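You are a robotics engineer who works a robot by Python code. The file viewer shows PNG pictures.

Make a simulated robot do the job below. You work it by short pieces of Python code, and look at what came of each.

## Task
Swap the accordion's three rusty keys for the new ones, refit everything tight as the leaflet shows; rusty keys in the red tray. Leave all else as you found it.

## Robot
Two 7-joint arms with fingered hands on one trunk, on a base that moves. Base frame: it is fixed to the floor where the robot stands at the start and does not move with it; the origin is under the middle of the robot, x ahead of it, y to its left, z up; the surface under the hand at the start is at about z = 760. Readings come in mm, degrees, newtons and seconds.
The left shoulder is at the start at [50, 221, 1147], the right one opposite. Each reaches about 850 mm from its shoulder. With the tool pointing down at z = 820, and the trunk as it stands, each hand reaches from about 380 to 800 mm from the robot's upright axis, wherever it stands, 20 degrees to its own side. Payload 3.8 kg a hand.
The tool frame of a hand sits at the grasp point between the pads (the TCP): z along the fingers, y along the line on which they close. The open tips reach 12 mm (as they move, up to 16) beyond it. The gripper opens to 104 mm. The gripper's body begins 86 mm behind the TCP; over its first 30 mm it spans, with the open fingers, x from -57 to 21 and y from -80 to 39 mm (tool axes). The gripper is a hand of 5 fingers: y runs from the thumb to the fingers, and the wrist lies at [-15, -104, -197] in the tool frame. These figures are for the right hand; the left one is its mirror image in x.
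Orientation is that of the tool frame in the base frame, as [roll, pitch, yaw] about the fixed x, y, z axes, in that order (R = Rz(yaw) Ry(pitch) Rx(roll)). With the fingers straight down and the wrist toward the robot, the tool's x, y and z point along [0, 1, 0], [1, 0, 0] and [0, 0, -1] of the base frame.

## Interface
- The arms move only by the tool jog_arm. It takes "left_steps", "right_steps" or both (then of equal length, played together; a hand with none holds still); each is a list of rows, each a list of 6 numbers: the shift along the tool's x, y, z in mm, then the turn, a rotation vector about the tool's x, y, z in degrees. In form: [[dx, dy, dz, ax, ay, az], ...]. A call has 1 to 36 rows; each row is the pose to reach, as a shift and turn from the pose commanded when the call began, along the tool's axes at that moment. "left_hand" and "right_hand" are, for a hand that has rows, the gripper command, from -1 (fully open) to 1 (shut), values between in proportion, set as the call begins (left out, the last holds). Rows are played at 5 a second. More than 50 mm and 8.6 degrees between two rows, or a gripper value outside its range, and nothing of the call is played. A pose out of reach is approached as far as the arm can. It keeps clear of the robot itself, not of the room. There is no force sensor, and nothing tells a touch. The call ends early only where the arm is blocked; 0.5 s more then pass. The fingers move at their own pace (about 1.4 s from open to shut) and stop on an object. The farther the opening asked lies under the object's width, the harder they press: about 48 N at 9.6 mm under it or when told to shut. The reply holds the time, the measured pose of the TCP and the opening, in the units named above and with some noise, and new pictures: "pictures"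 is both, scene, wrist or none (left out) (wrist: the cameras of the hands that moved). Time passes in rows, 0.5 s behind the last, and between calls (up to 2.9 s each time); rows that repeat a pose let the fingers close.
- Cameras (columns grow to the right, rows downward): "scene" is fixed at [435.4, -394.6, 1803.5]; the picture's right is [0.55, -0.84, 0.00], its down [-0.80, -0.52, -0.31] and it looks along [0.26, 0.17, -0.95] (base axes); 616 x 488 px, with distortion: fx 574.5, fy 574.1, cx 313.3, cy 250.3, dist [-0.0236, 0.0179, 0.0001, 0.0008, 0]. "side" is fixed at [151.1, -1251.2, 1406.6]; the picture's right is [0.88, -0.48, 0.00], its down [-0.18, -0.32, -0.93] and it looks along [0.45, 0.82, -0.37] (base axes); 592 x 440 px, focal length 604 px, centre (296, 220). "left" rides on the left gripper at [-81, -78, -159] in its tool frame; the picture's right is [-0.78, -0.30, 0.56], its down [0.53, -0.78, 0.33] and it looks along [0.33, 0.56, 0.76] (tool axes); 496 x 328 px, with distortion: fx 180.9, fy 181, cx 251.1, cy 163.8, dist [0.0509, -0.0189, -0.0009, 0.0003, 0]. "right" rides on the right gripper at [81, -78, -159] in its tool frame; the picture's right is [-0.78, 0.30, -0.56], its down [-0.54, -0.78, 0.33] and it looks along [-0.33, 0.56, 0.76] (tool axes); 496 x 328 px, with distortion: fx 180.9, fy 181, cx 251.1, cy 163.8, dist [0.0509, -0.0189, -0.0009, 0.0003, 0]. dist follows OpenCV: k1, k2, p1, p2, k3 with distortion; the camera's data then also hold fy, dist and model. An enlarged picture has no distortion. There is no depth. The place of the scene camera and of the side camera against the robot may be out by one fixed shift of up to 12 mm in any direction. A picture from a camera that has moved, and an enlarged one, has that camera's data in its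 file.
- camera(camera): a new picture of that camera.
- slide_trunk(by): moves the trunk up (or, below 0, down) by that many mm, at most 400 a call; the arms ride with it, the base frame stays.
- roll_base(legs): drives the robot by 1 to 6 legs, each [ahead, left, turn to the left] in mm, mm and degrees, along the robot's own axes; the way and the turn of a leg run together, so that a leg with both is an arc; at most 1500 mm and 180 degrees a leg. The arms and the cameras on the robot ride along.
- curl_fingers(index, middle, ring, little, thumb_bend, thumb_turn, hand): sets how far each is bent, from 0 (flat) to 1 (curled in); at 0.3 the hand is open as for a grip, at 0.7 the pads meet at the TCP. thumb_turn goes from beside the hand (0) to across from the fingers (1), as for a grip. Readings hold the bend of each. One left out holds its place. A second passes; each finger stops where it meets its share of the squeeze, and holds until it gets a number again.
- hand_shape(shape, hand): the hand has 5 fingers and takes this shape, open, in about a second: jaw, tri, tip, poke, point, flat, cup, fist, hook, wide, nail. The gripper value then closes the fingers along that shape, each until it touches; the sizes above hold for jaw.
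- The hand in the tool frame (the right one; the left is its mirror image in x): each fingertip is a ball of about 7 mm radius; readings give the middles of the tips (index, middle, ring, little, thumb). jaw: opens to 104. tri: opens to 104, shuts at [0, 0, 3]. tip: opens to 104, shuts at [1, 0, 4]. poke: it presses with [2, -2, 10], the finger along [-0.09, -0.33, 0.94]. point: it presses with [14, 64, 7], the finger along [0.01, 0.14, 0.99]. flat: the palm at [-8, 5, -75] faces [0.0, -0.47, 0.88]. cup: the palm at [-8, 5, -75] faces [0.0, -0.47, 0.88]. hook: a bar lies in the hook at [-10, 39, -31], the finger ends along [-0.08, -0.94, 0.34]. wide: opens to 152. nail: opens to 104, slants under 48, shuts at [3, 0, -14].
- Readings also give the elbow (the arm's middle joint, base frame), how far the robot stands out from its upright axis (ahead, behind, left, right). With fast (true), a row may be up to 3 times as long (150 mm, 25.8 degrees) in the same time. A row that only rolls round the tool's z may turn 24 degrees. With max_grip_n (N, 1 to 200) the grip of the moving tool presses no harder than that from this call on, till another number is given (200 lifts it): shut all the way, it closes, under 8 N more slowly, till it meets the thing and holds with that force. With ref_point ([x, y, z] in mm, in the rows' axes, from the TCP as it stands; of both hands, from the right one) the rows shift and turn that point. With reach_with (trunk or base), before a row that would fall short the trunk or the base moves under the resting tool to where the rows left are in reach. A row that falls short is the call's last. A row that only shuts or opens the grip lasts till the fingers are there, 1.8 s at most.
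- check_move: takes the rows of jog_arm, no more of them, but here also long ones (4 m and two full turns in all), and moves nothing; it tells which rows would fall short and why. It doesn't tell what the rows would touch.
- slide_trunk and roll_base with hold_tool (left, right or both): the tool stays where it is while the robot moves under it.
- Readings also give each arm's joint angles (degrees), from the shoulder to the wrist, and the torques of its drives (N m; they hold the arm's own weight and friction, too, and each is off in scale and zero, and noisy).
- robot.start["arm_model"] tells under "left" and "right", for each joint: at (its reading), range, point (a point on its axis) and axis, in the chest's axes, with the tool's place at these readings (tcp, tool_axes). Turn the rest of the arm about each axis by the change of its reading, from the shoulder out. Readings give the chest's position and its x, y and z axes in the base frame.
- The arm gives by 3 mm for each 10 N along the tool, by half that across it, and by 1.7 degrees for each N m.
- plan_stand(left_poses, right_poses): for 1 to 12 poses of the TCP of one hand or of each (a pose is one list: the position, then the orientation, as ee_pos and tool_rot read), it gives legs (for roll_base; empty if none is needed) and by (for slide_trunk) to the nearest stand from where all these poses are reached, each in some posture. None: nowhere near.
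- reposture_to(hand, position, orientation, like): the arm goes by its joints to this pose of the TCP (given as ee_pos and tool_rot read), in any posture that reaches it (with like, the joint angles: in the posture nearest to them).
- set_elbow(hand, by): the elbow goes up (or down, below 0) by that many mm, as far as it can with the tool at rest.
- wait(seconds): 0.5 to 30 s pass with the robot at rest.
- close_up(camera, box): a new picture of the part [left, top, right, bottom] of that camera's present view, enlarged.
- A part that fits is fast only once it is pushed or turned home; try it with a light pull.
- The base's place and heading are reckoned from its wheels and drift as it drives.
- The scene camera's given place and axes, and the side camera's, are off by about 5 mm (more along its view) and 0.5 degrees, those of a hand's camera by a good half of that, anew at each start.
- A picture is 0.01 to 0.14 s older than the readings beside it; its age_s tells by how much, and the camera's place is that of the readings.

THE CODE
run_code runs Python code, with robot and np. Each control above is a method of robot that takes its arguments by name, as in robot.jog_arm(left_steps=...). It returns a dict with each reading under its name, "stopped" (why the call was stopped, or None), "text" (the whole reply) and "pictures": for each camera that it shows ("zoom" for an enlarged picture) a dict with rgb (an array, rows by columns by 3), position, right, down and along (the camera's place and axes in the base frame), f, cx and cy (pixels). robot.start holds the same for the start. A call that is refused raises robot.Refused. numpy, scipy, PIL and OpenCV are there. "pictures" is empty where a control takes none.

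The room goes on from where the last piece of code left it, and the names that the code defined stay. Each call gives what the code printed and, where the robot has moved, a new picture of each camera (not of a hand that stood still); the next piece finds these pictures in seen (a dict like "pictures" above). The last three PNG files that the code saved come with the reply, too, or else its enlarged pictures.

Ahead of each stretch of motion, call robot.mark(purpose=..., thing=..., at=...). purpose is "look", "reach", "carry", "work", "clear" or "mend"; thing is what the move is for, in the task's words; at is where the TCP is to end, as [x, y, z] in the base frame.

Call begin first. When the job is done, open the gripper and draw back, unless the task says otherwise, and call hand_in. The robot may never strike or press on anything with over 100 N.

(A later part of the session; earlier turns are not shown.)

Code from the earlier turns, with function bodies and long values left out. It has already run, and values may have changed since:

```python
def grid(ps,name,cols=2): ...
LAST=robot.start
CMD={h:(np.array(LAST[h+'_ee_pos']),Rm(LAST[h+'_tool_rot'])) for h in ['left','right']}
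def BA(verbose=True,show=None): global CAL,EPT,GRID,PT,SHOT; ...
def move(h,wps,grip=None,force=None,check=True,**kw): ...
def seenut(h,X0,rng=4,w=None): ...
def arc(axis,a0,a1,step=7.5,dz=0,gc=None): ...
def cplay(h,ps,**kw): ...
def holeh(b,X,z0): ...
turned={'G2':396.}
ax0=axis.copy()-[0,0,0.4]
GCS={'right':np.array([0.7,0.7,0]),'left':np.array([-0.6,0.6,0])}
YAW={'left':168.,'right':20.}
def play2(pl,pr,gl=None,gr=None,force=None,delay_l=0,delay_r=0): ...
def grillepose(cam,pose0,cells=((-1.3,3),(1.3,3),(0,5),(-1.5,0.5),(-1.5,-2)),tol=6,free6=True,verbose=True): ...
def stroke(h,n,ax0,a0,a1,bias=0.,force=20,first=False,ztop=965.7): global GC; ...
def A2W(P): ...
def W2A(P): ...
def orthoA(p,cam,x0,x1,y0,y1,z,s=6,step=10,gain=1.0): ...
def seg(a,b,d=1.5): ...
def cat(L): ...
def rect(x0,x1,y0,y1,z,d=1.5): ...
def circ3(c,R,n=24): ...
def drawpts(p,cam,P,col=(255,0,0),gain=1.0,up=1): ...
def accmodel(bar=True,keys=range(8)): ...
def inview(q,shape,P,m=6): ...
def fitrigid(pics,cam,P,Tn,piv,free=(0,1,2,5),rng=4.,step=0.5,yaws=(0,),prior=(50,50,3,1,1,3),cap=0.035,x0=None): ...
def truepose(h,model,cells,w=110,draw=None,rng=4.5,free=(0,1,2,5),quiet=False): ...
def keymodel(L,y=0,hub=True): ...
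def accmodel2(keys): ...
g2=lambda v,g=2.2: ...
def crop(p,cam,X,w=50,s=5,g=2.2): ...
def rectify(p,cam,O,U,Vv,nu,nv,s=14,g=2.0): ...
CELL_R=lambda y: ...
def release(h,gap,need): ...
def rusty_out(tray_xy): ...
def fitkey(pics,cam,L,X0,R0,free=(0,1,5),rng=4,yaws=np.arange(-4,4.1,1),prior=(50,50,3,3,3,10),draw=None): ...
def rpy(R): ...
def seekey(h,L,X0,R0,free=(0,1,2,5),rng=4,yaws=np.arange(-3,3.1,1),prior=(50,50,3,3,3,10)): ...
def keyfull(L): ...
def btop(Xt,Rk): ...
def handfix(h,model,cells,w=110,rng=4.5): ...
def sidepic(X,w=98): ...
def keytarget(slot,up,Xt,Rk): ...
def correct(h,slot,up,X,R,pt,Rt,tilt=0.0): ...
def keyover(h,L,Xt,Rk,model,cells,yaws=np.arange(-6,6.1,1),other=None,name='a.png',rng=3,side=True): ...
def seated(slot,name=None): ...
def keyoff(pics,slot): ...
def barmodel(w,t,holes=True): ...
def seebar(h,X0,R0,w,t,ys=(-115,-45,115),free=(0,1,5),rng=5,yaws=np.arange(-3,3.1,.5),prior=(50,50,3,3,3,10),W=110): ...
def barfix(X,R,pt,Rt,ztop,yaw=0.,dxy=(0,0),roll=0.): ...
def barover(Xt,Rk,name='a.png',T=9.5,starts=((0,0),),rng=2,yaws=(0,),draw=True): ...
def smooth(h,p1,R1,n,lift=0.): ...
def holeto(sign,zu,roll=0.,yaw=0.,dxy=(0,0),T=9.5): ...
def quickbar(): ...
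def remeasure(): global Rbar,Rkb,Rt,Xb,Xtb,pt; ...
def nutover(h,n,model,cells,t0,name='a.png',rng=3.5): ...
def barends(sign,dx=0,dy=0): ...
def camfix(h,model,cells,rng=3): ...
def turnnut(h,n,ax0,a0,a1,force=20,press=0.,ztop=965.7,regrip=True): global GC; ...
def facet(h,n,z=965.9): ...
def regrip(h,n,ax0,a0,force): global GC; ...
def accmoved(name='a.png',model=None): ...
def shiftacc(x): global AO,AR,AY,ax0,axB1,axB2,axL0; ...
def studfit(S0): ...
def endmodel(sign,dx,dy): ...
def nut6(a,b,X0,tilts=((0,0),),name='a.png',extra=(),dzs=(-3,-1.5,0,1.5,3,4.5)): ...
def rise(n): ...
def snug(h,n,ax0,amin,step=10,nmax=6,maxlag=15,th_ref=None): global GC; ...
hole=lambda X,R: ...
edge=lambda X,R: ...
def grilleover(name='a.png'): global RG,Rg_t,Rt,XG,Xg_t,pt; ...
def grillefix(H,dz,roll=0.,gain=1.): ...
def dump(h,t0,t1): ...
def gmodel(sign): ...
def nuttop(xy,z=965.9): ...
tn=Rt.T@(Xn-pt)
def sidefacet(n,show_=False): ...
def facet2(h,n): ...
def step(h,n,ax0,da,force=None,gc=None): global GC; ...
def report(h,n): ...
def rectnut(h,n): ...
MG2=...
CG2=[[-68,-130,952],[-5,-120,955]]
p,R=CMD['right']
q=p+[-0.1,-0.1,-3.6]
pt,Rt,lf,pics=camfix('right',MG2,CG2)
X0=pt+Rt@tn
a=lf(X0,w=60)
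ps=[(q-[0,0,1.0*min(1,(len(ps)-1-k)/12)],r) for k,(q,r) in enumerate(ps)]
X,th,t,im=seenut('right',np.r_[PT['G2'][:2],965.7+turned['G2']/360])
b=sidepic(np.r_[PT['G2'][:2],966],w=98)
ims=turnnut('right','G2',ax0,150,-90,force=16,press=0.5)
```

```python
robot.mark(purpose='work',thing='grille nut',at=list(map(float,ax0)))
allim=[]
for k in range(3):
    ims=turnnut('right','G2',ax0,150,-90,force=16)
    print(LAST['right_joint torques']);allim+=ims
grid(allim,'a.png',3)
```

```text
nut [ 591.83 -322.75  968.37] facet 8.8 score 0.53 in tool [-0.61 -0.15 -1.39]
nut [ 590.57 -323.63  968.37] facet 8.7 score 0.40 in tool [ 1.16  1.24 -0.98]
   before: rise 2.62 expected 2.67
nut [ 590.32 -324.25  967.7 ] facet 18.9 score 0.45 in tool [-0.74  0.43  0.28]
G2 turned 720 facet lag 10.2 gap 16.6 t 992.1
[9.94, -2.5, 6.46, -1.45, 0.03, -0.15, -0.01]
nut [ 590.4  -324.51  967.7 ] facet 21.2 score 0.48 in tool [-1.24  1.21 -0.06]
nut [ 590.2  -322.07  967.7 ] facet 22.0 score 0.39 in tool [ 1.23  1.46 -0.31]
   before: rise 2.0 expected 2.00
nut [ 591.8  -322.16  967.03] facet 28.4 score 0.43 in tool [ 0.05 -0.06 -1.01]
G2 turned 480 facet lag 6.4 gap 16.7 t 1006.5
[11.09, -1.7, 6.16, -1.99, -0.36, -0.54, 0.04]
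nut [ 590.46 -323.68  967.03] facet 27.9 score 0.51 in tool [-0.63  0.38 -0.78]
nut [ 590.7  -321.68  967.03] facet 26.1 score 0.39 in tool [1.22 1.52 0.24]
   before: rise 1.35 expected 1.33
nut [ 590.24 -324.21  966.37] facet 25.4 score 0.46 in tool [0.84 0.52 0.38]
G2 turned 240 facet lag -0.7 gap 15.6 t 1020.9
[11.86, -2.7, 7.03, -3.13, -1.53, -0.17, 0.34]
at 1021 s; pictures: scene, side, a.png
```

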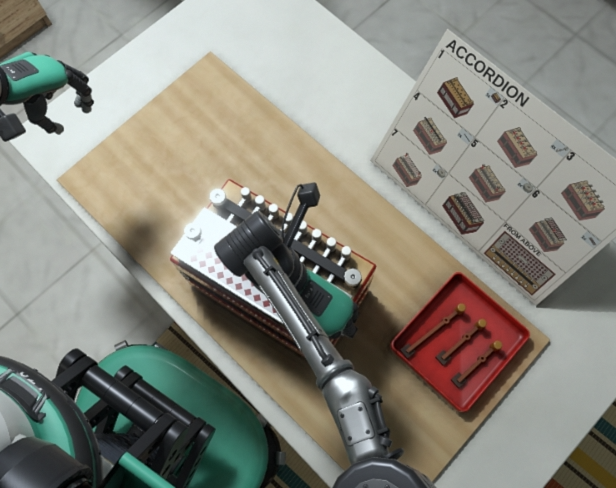

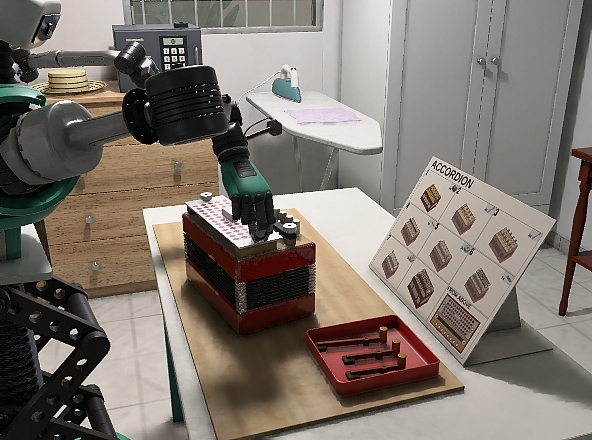

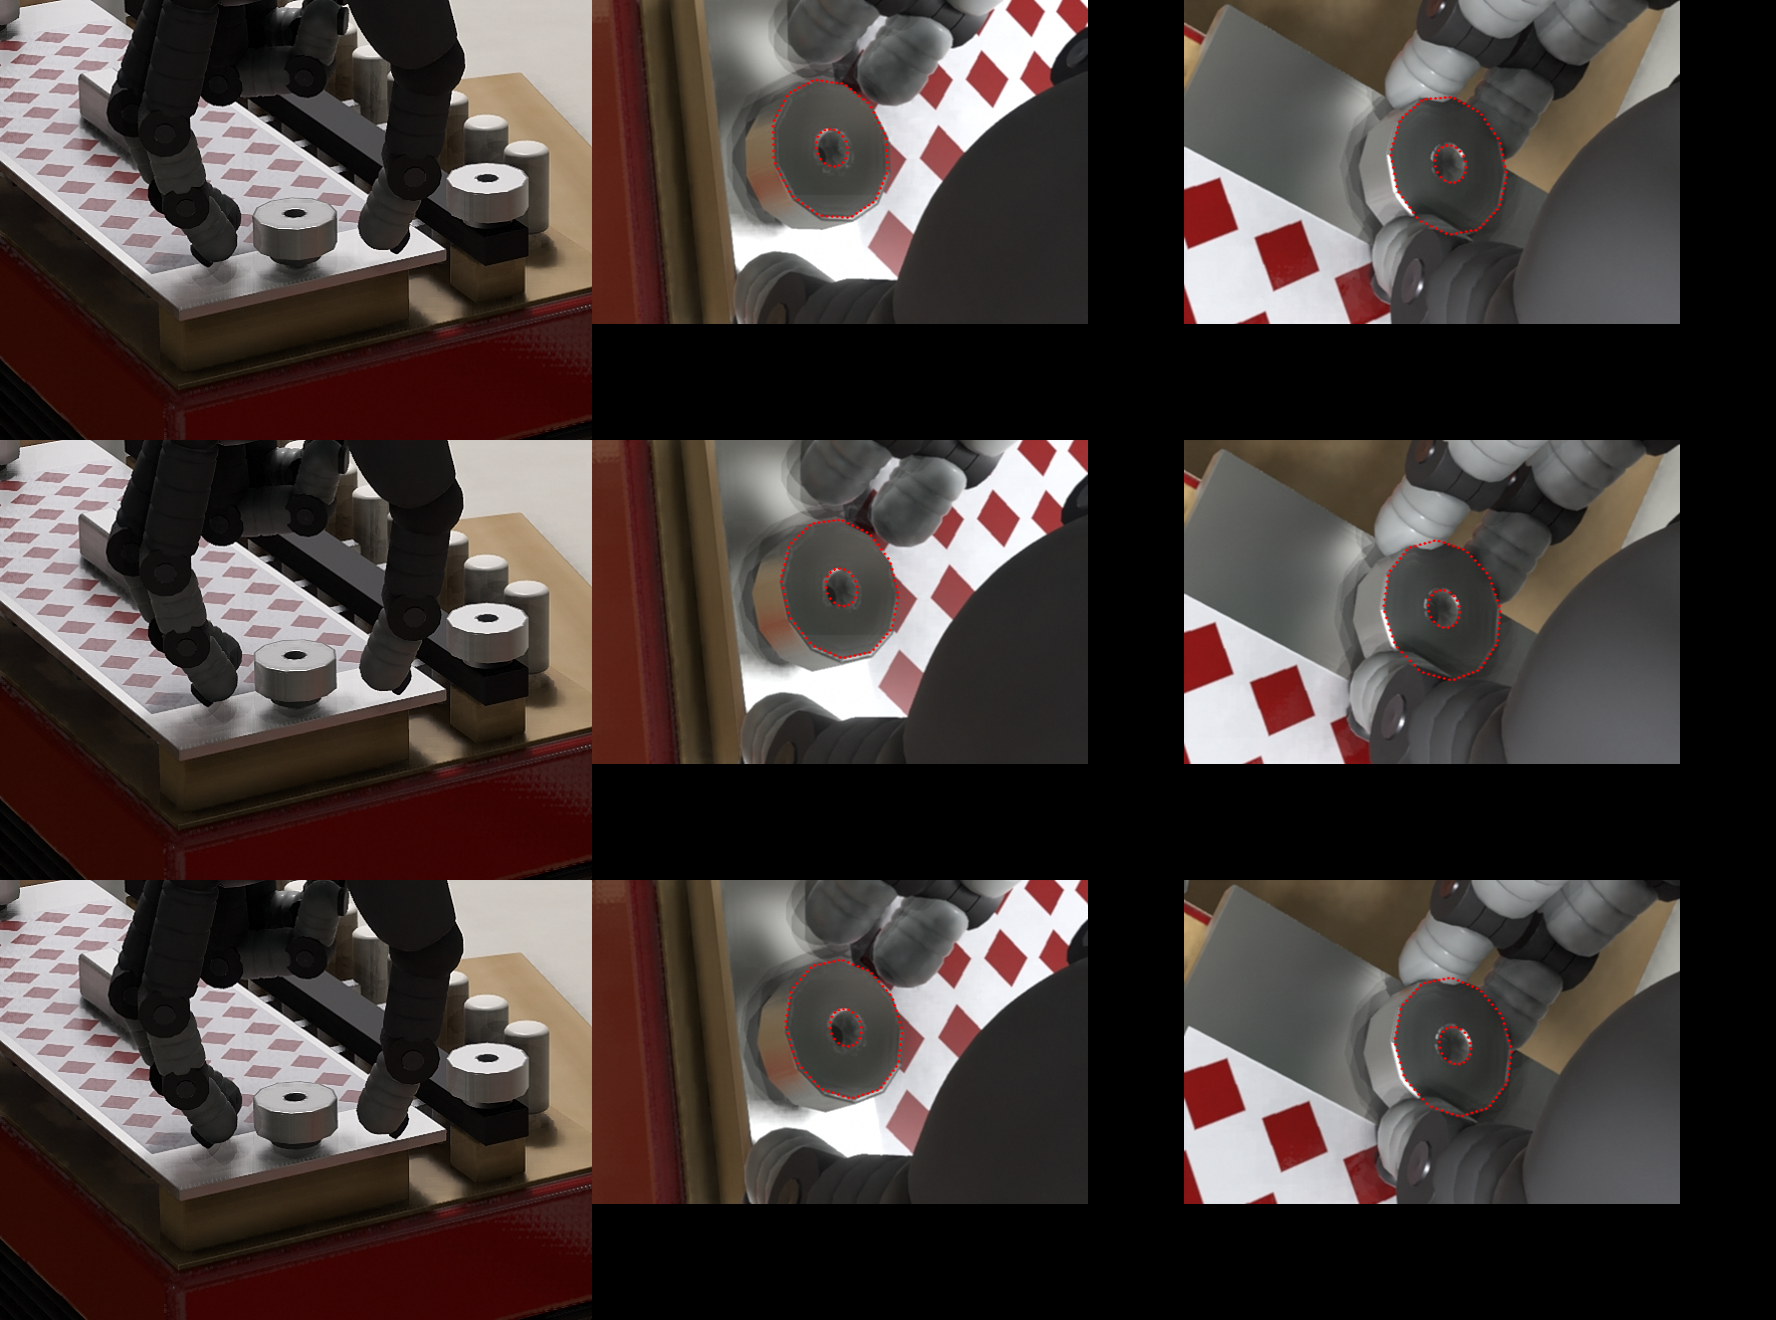

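```python
robot.mark(purpose='work',thing='grille nut',at=list(map(float,ax0)))
ims=turnnut('right','G2',ax0,150,-90,force=16)
print(LAST['right_joint torques'])
im=regrip('right','G2',ax0,90,20)
t,im2=report('right','G2')
grid(ims+[im,im2],'a.png',3)
```

```text
nut [ 590.6  -323.21  966.37] facet 26.0 score 0.52 in tool [-0.69  0.57  0.1 ]
nut [ 590.4  -321.98  966.37] facet 23.9 score 0.37 in tool [ 1.7   1.47 -0.79]
   before: rise 0.7 expected 0.67
nut [ 592.4  -323.55  965.7 ] facet 2.6 score 0.47 in tool [ 1.5   0.68 -0.56]
G2 turned 0 facet lag 8.7 gap 16.7 t 1035.5
[11.69, -2.53, 6.7, -3.54, -1.45, -0.34, 0.22]
let go: facet 3.0
open: facet 3.4 in tool [ 1.2   0.15 -1.  ] rise 0.04
psi 90 facet hand 3.6 (0.54) side 4.2 (0.34) in tool [ 1.69 -0.94] yaw err 0.00 tau [0.37, -0.01, -0.02] tips x [10.3 -9.  -0.7] rise None gap 17.3
at 1042 s; pictures: scene, right, side, a.png
```

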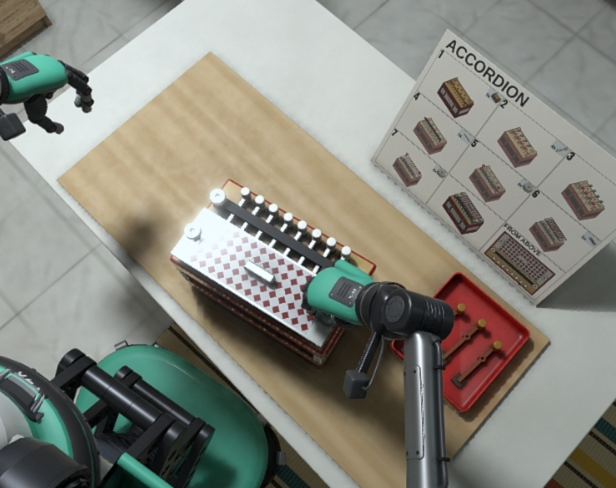

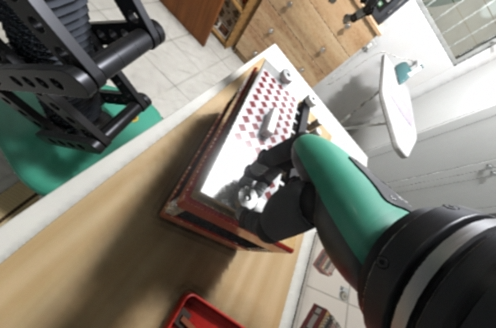

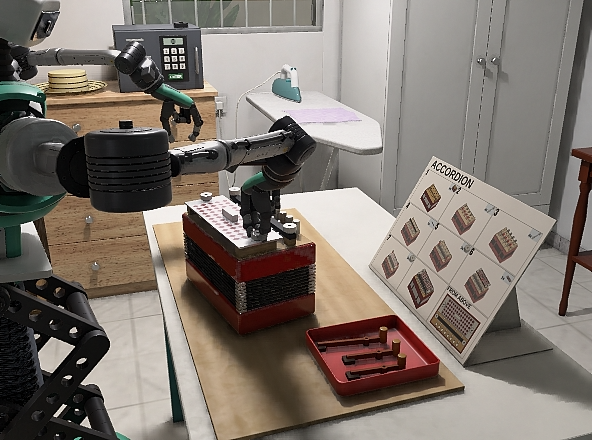

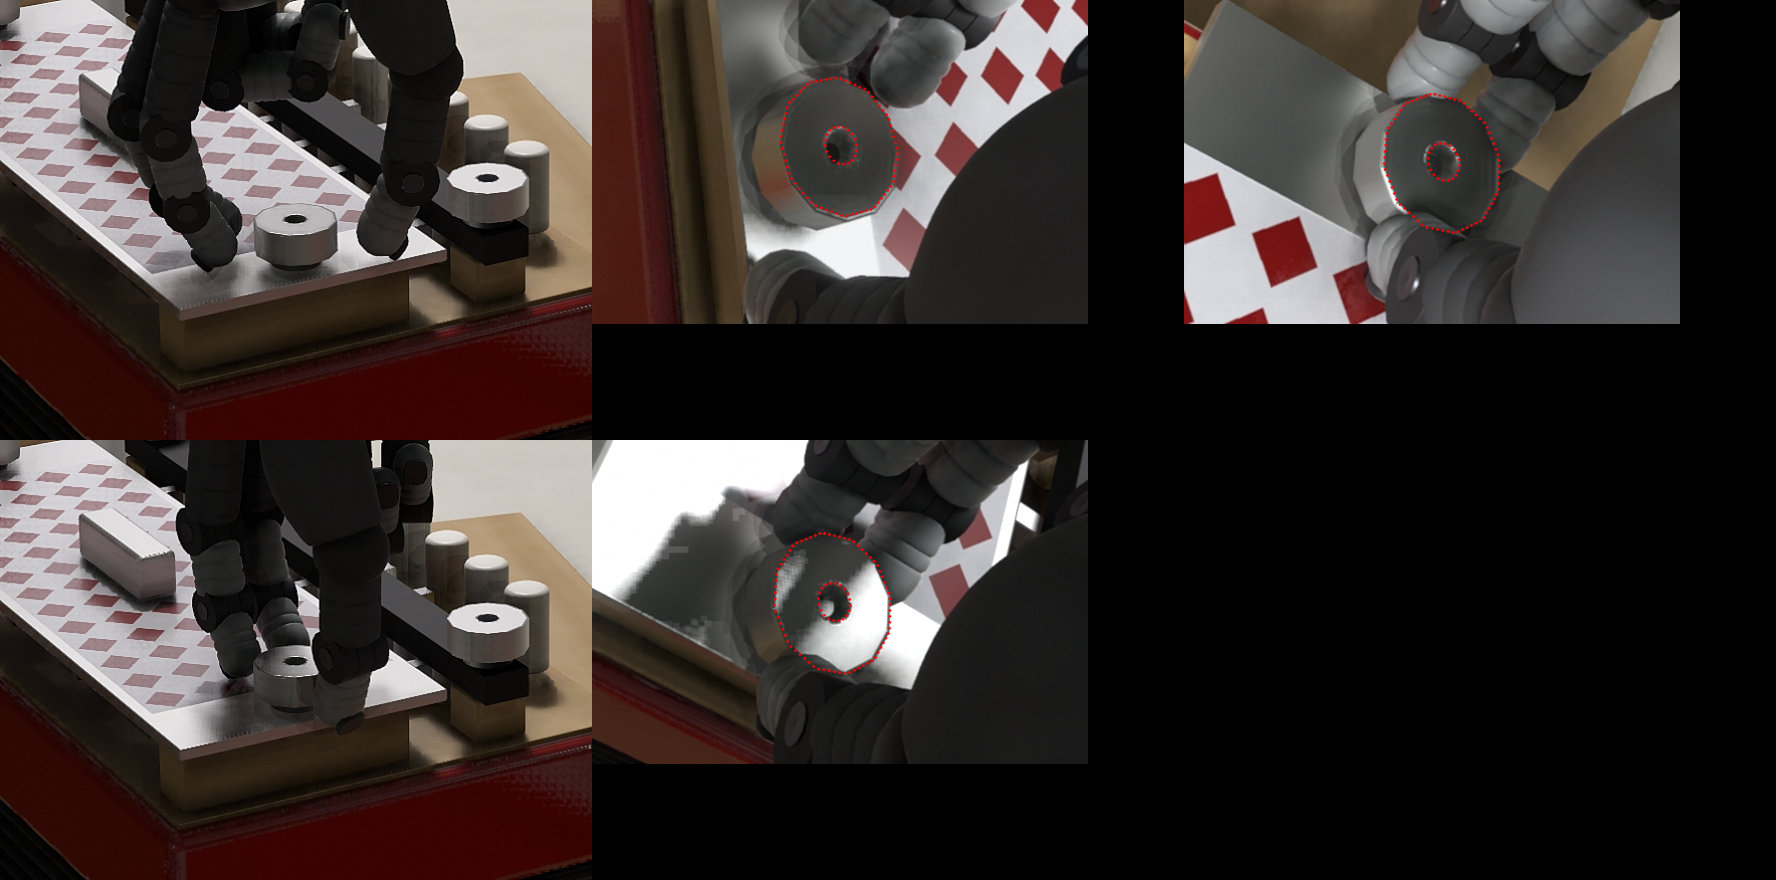

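```python
robot.mark(purpose='work',thing='grille nut',at=list(map(float,ax0)))
GC=GCS['right']
cplay('right',arc(ax0,90,40,step=7.6),quiet=True);YAW['right']=40;turned['G2']-=50
t,im=report('right','G2')
b=sidepic(np.r_[PT['G2'][:2],966],w=98)
grid([im,rectnut('right','G2'),b['rgb']],'a.png',3)
```

```text
psi 40 facet hand 15.0 (0.41) side 15.6 (0.31) in tool [ 1.57 -0.5 ] yaw err -0.20 tau [0.29, 0.74, 0.06] tips x [ 8.7 -9.  -0.7] rise None gap 16.6
at 1044 s; pictures: scene, right, side, a.png
```

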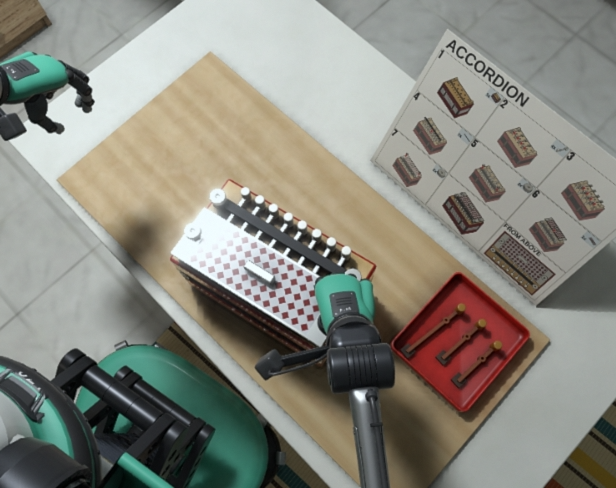

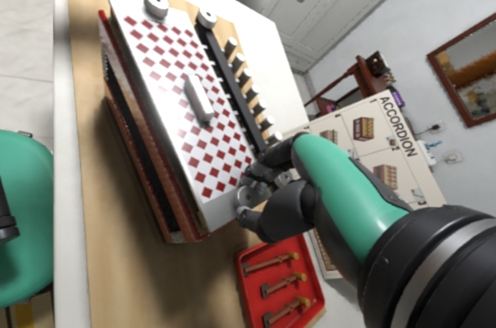

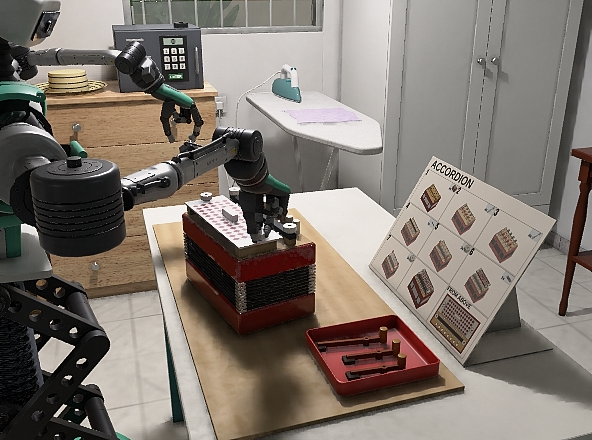

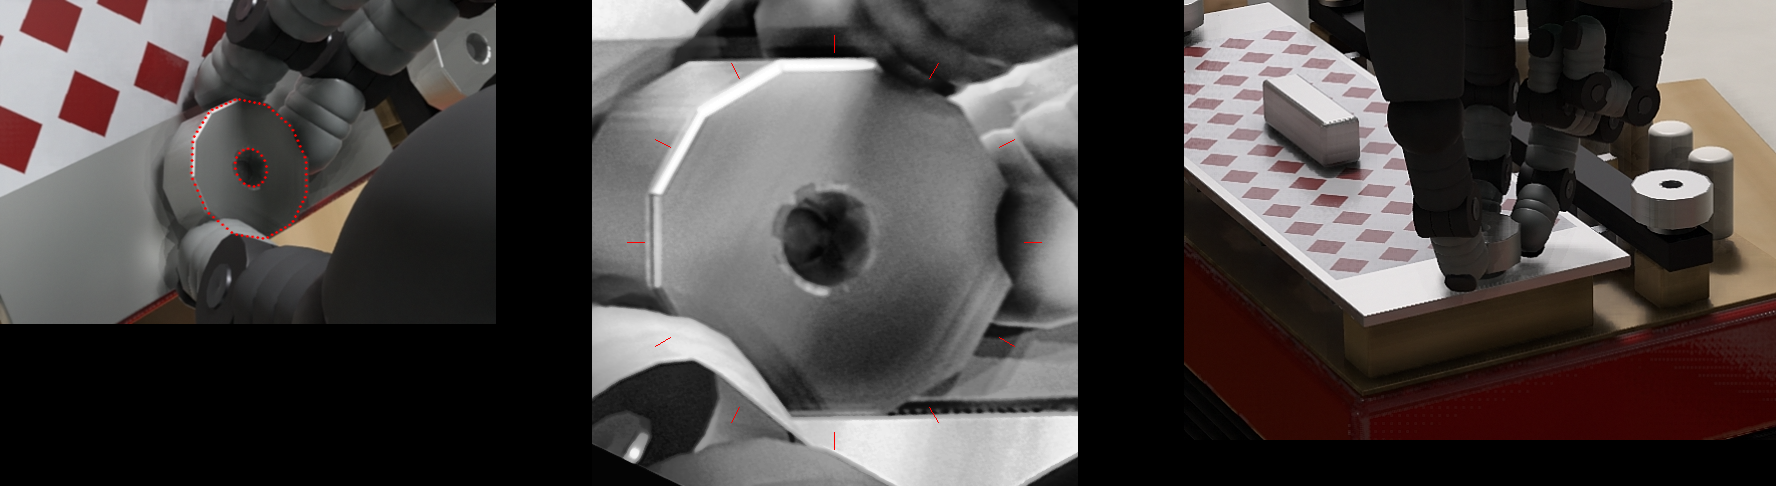

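```python
robot.mark(purpose='work',thing='grille nut',at=list(map(float,ax0)))
GC=GCS['right']
cplay('right',arc(ax0,40,15,step=7.6),quiet=True);YAW['right']=15;turned['G2']-=25
t,im=report('right','G2')
b=sidepic(np.r_[PT['G2'][:2],966],w=98)
grid([im,rectnut('right','G2'),b['rgb']],'a.png',3)
```

```text
psi 15 facet hand 22.9 (0.51) side 21.8 (0.71) in tool [ 0.79 -0.33] yaw err 0.30 tau [-0.03, 0.93, 0.11] tips x [ 9.7 -9.  -0.7] rise -0.17 gap 14.9
at 1045 s; pictures: scene, right, side, a.png
```

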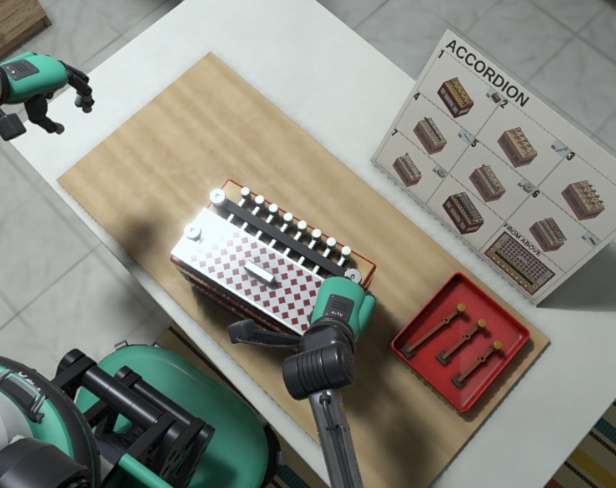

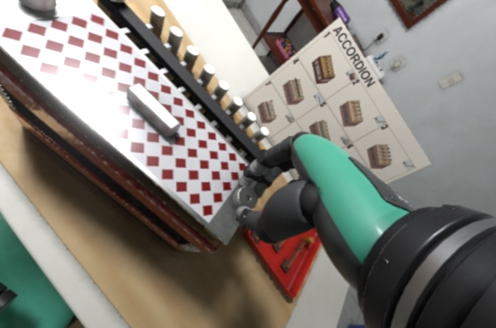

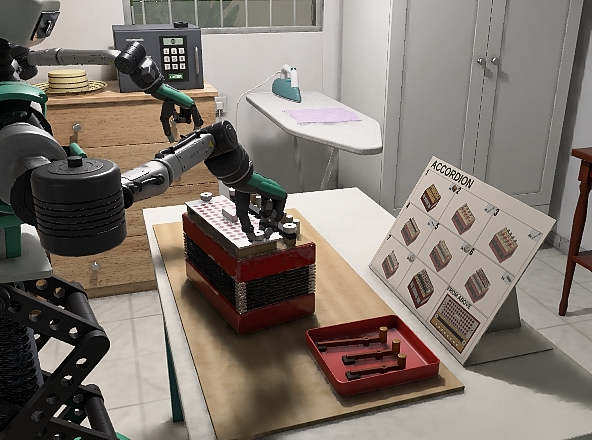

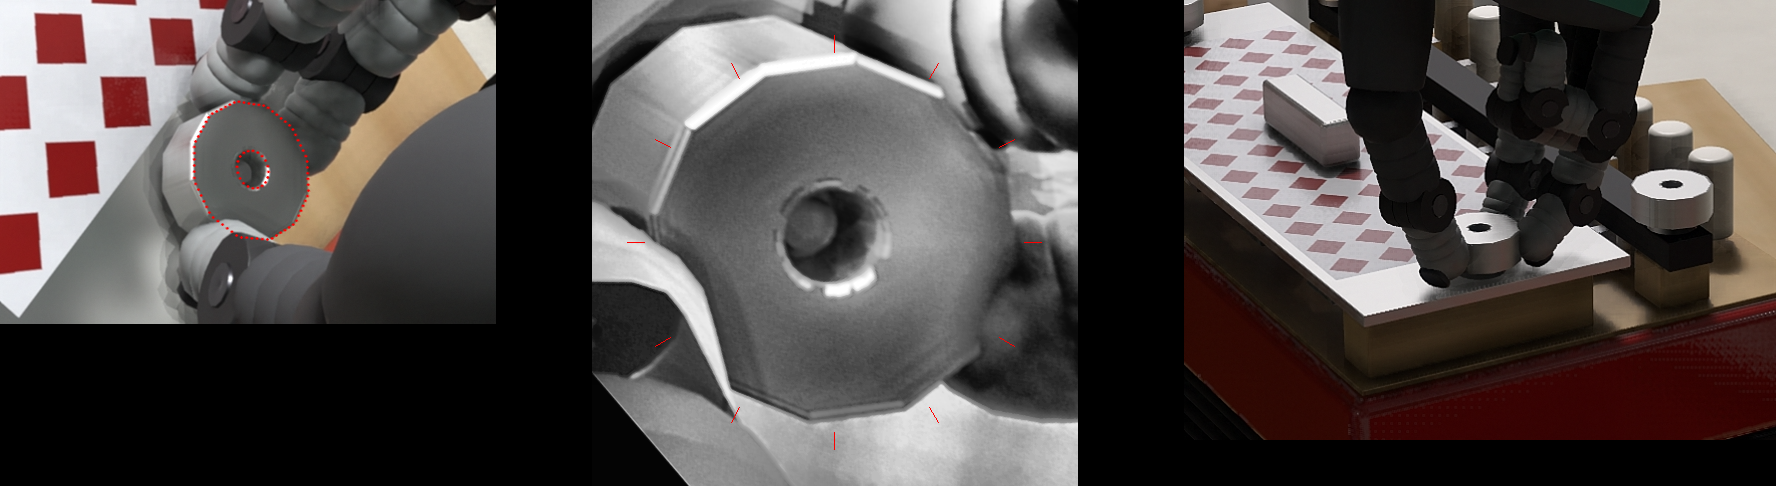

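```python
t,im=step('right','G2',ax0,10)
b=sidepic(np.r_[PT['G2'][:2],966],w=98)
grid([im,rectnut('right','G2'),b['rgb']],'a.png',3)
```

```text
psi 5 facet hand 15.3 (0.51) side 12.1 (0.76) in tool [-0.02 -0.01] yaw err 0.10 tau [-0.72, 0.69, 0.17] tips x [  9.7 -10.1  -2.2] rise -0.21 gap 14.8
at 1046 s; pictures: scene, right, side, a.png
```

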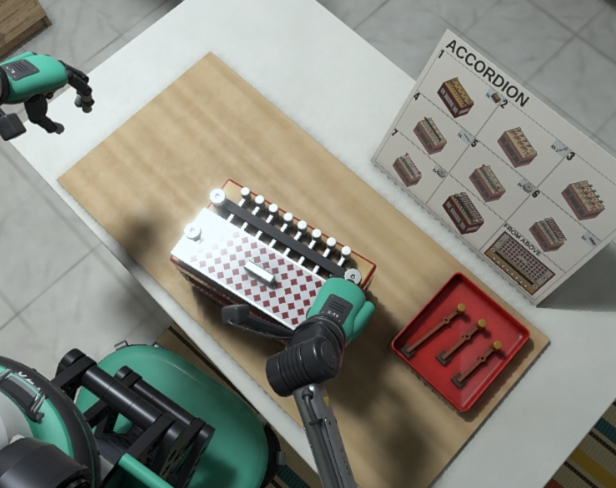

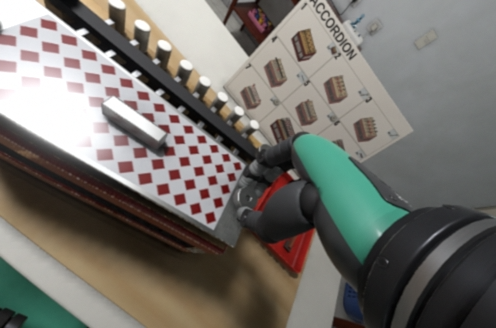

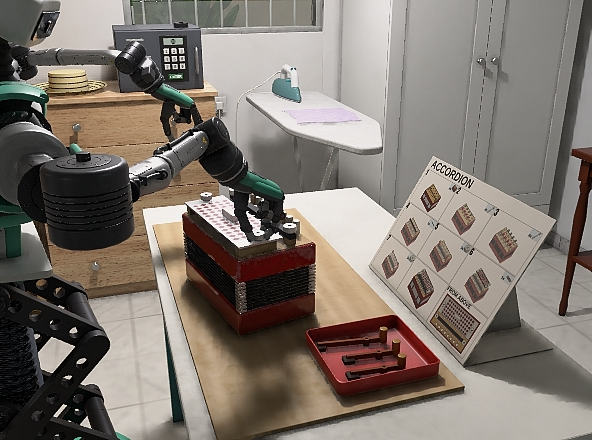

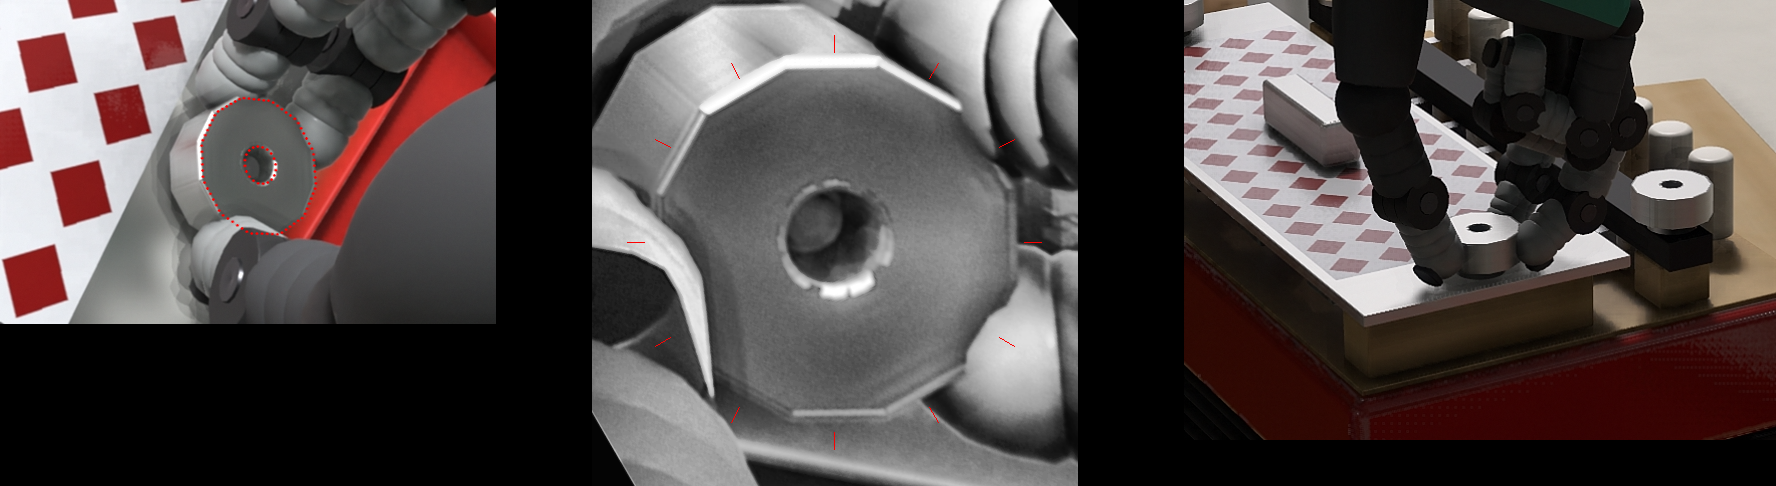

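```python
t,im=step('right','G2',ax0,10)
b=sidepic(np.r_[PT['G2'][:2],966],w=98)
grid([im,rectnut('right','G2'),b['rgb']],'a.png',3)
```

```text
psi -5 facet hand 7.4 (0.53) side 3.7 (0.77) in tool [ 1.   -0.64] yaw err 0.40 tau [-0.98, 0.48, 0.22] tips x [  8.4 -10.1  -1. ] rise -0.22 gap 14.8
at 1047 s; pictures: scene, right, side, a.png
```

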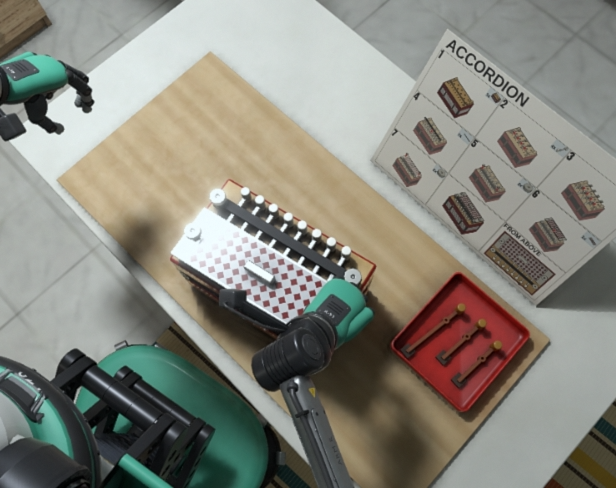

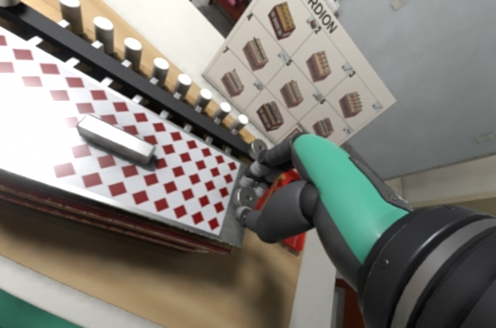

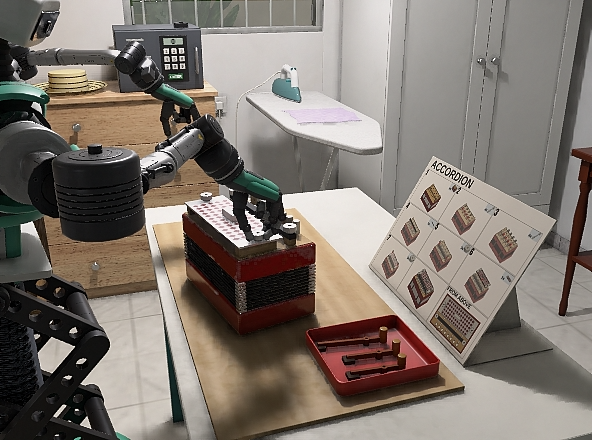

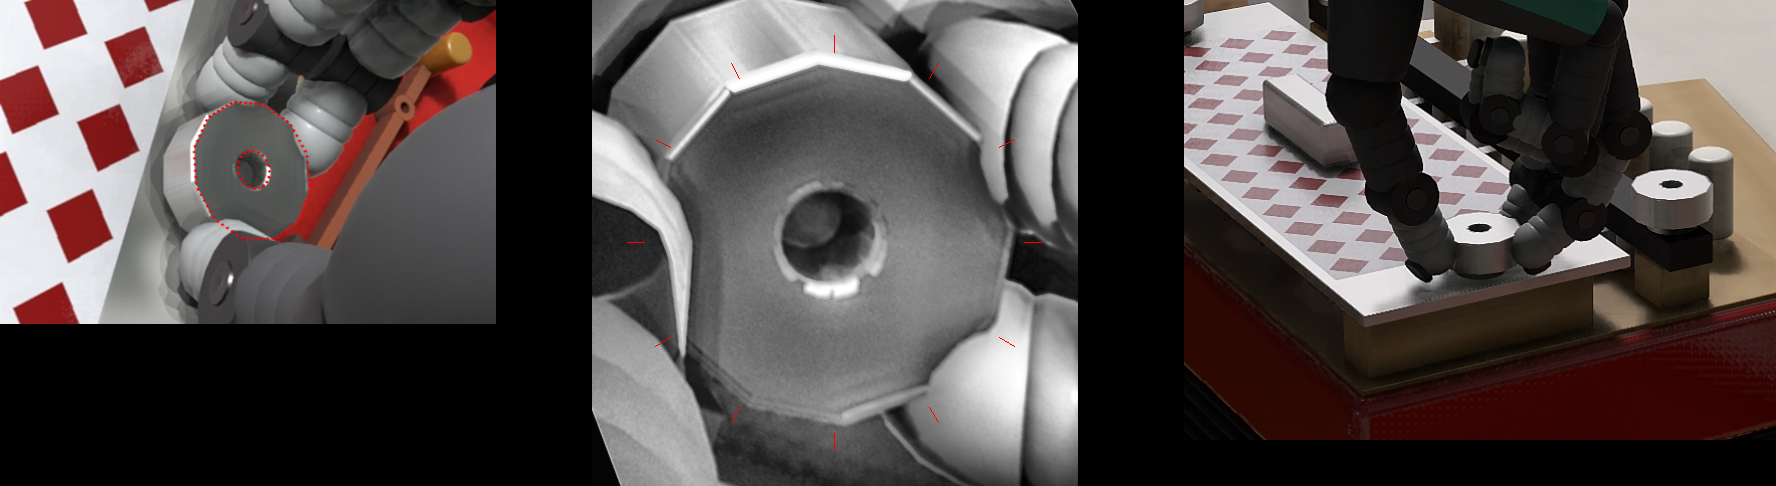

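```python
t,im=step('right','G2',ax0,10)
b=sidepic(np.r_[PT['G2'][:2],966],w=98)
grid([im,rectnut('right','G2'),b['rgb']],'a.png',3)
```

```text
psi -15 facet hand 28.4 (0.50) side 28.3 (0.76) in tool [ 0.18 -0.28] yaw err 0.30 tau [-0.95, 0.32, 0.19] tips x [  8.4 -10.1  -2. ] rise -0.25 gap 14.8
at 1048 s; pictures: scene, right, side, a.png
```

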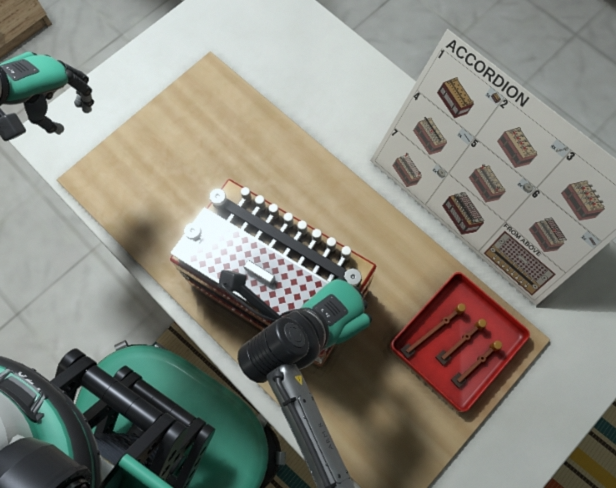

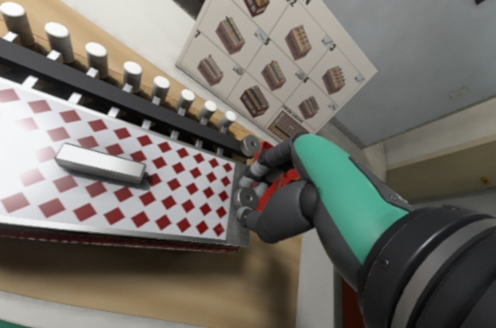

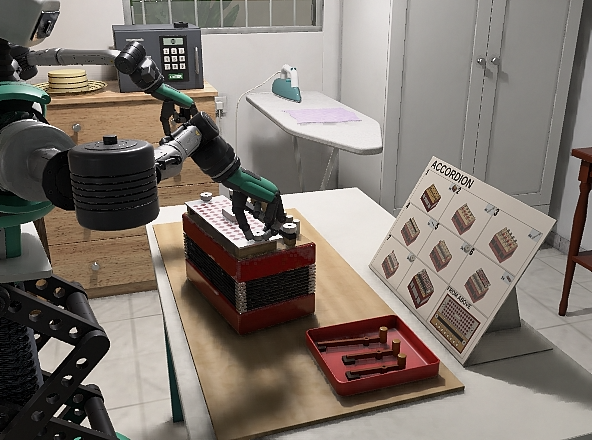

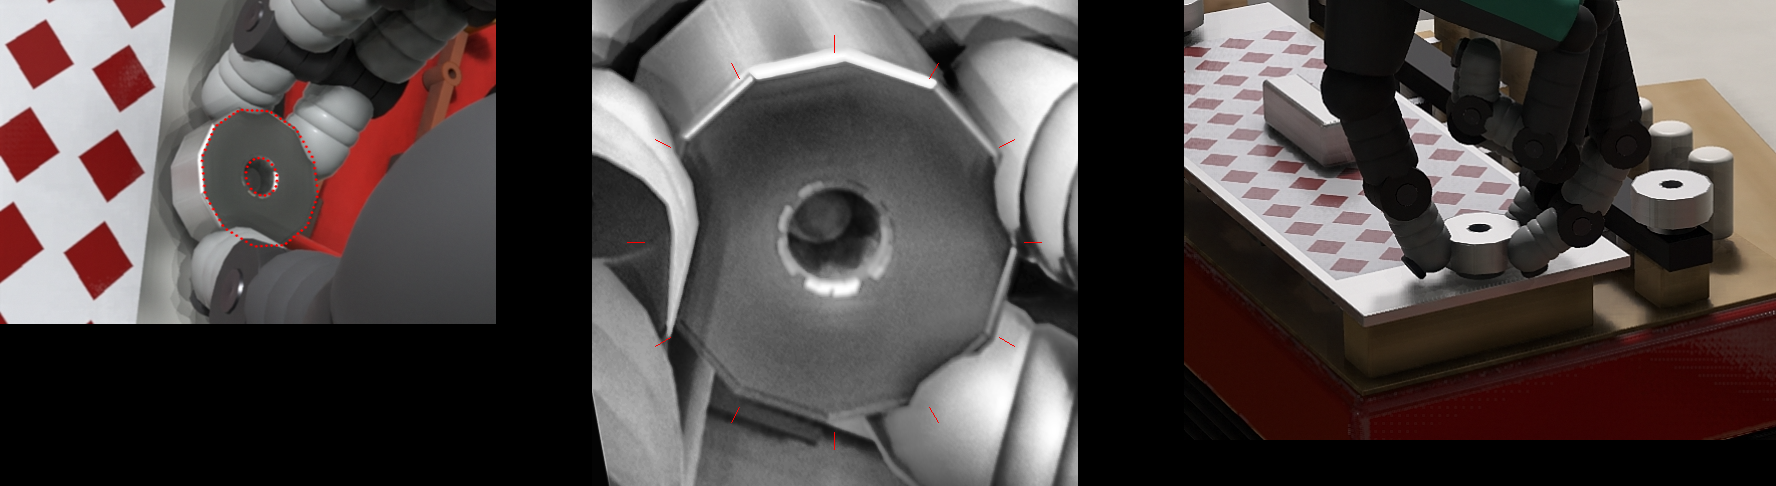

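```python
t,im=step('right','G2',ax0,10)
b=sidepic(np.r_[PT['G2'][:2],966],w=98)
grid([im,rectnut('right','G2'),b['rgb']],'a.png',3)
```

```text
psi -25 facet hand 21.0 (0.55) side 9.0 (0.81) in tool [ 0.29 -1.04] yaw err 0.50 tau [-0.95, 0.14, 0.32] tips x [  8.4 -10.1  -2.7] rise -0.25 gap 14.8
at 1049 s; pictures: scene, right, side, a.png
```

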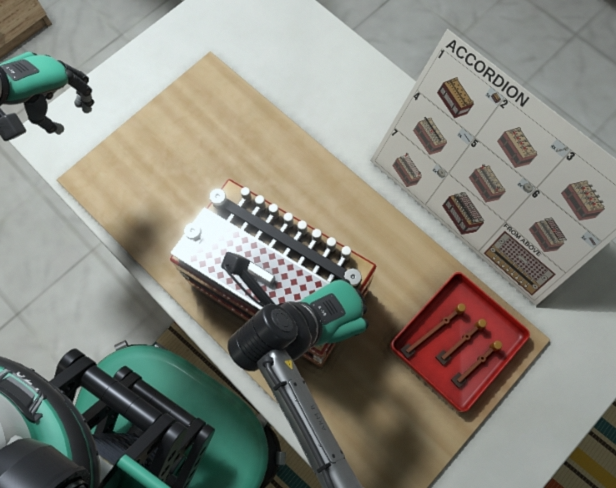

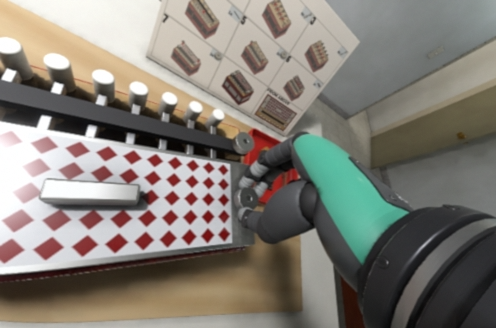

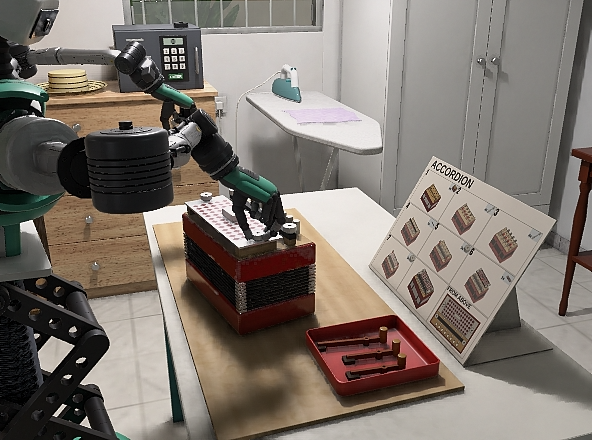

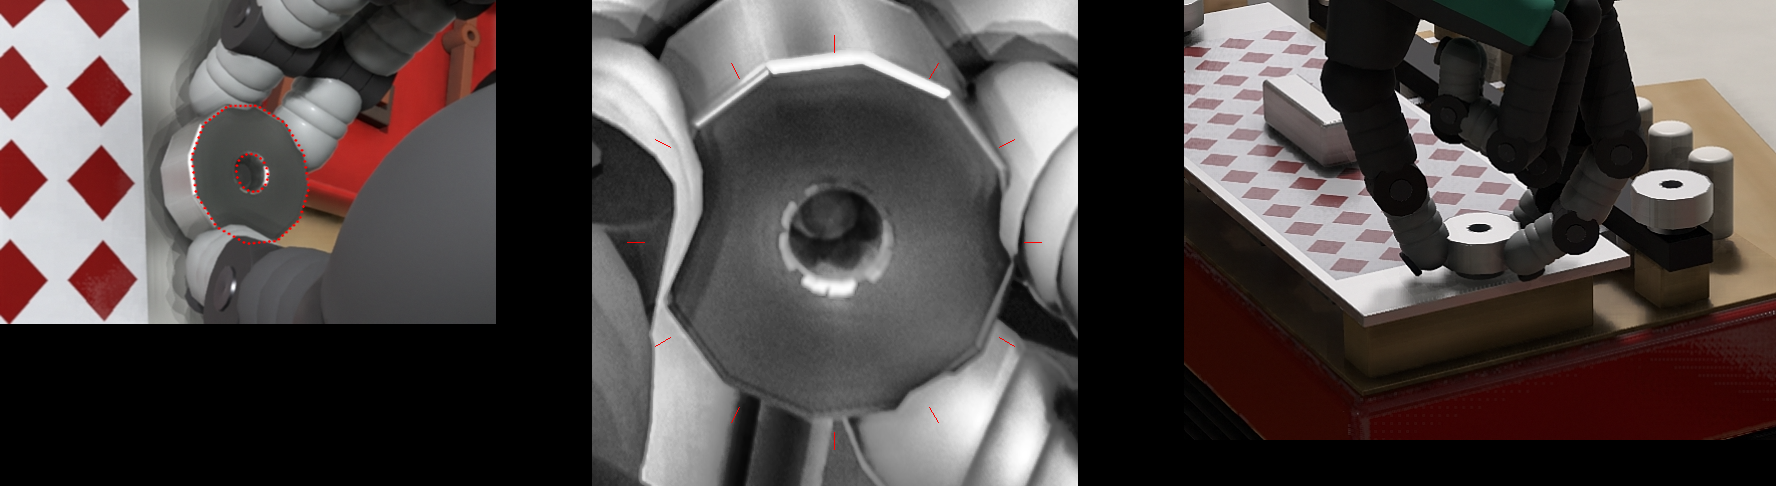

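```python
t,im=step('right','G2',ax0,9)
b=sidepic(np.r_[PT['G2'][:2],966],w=98)
grid([im,rectnut('right','G2'),b['rgb']],'a.png',3)
```

```text
psi -34 facet hand 15.1 (0.59) side 13.5 (0.76) in tool [ 0.35 -0.77] yaw err 0.20 tau [-1.03, -0.19, 0.32] tips x [ 8.4 -8.9 -4.1] rise -0.25 gap 14.8
at 1050 s; pictures: scene, right, side, a.png
```

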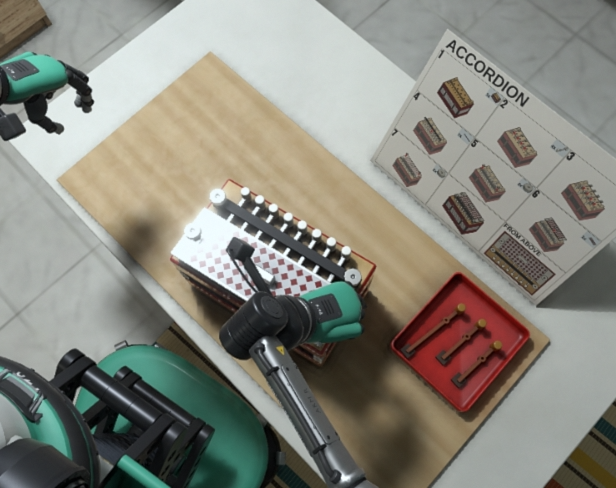

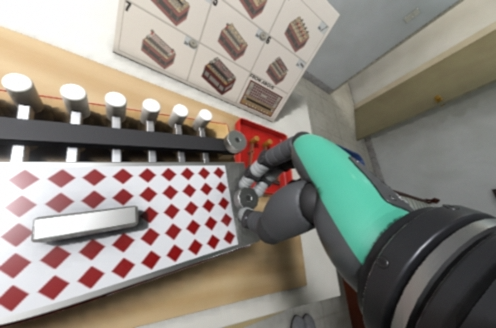

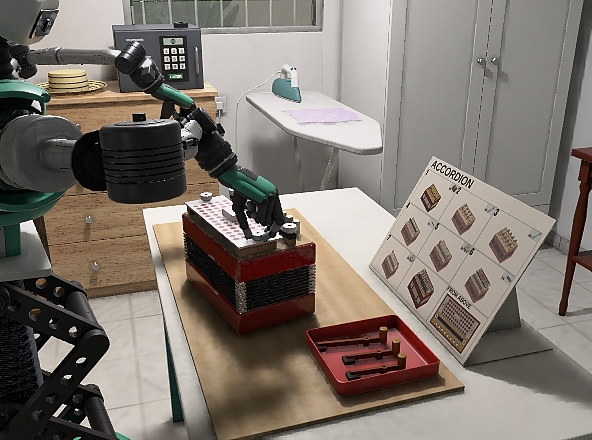

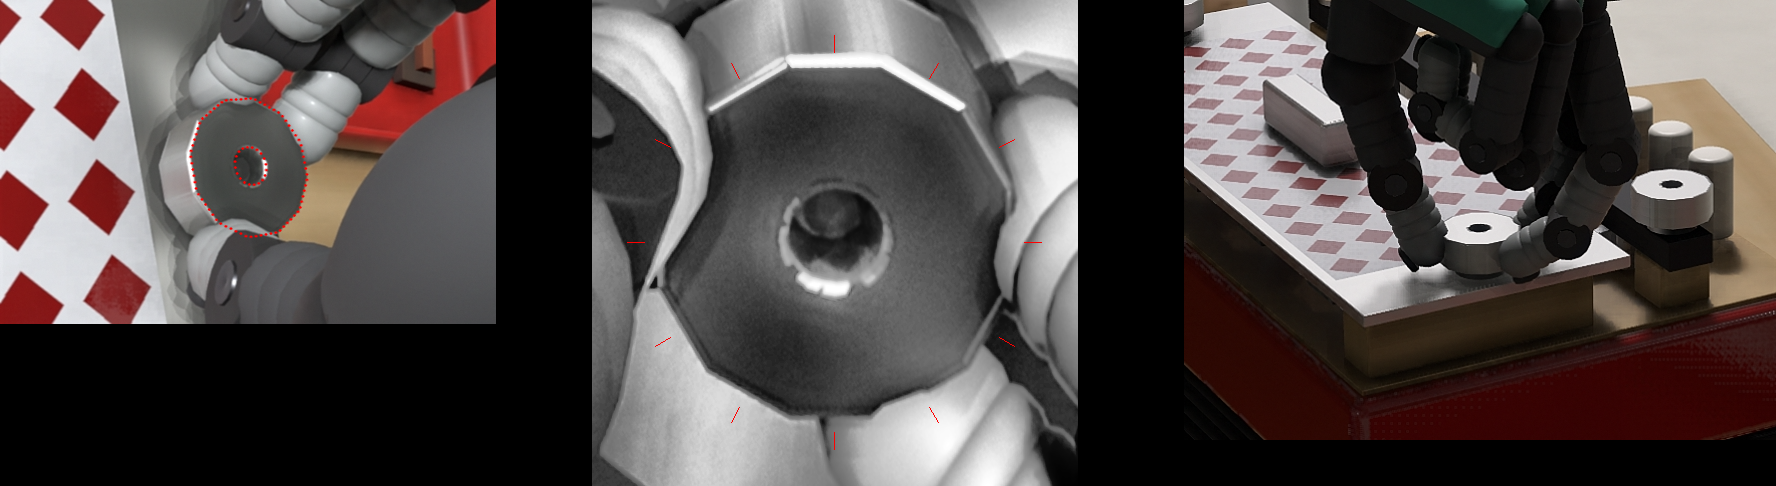

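```python
t,im=step('right','G2',ax0,8)
b=sidepic(np.r_[PT['G2'][:2],966],w=98)
grid([im,rectnut('right','G2'),b['rgb']],'a.png',3)
```

```text
psi -42 facet hand 15.0 (0.55) side 26.8 (0.73) in tool [ 0.81 -0.38] yaw err 0.60 tau [-0.79, 0.27, 0.38] tips x [ 8.4 -9.8 -3.4] rise -0.25 gap 14.8
at 1050 s; pictures: scene, right, side, a.png
```

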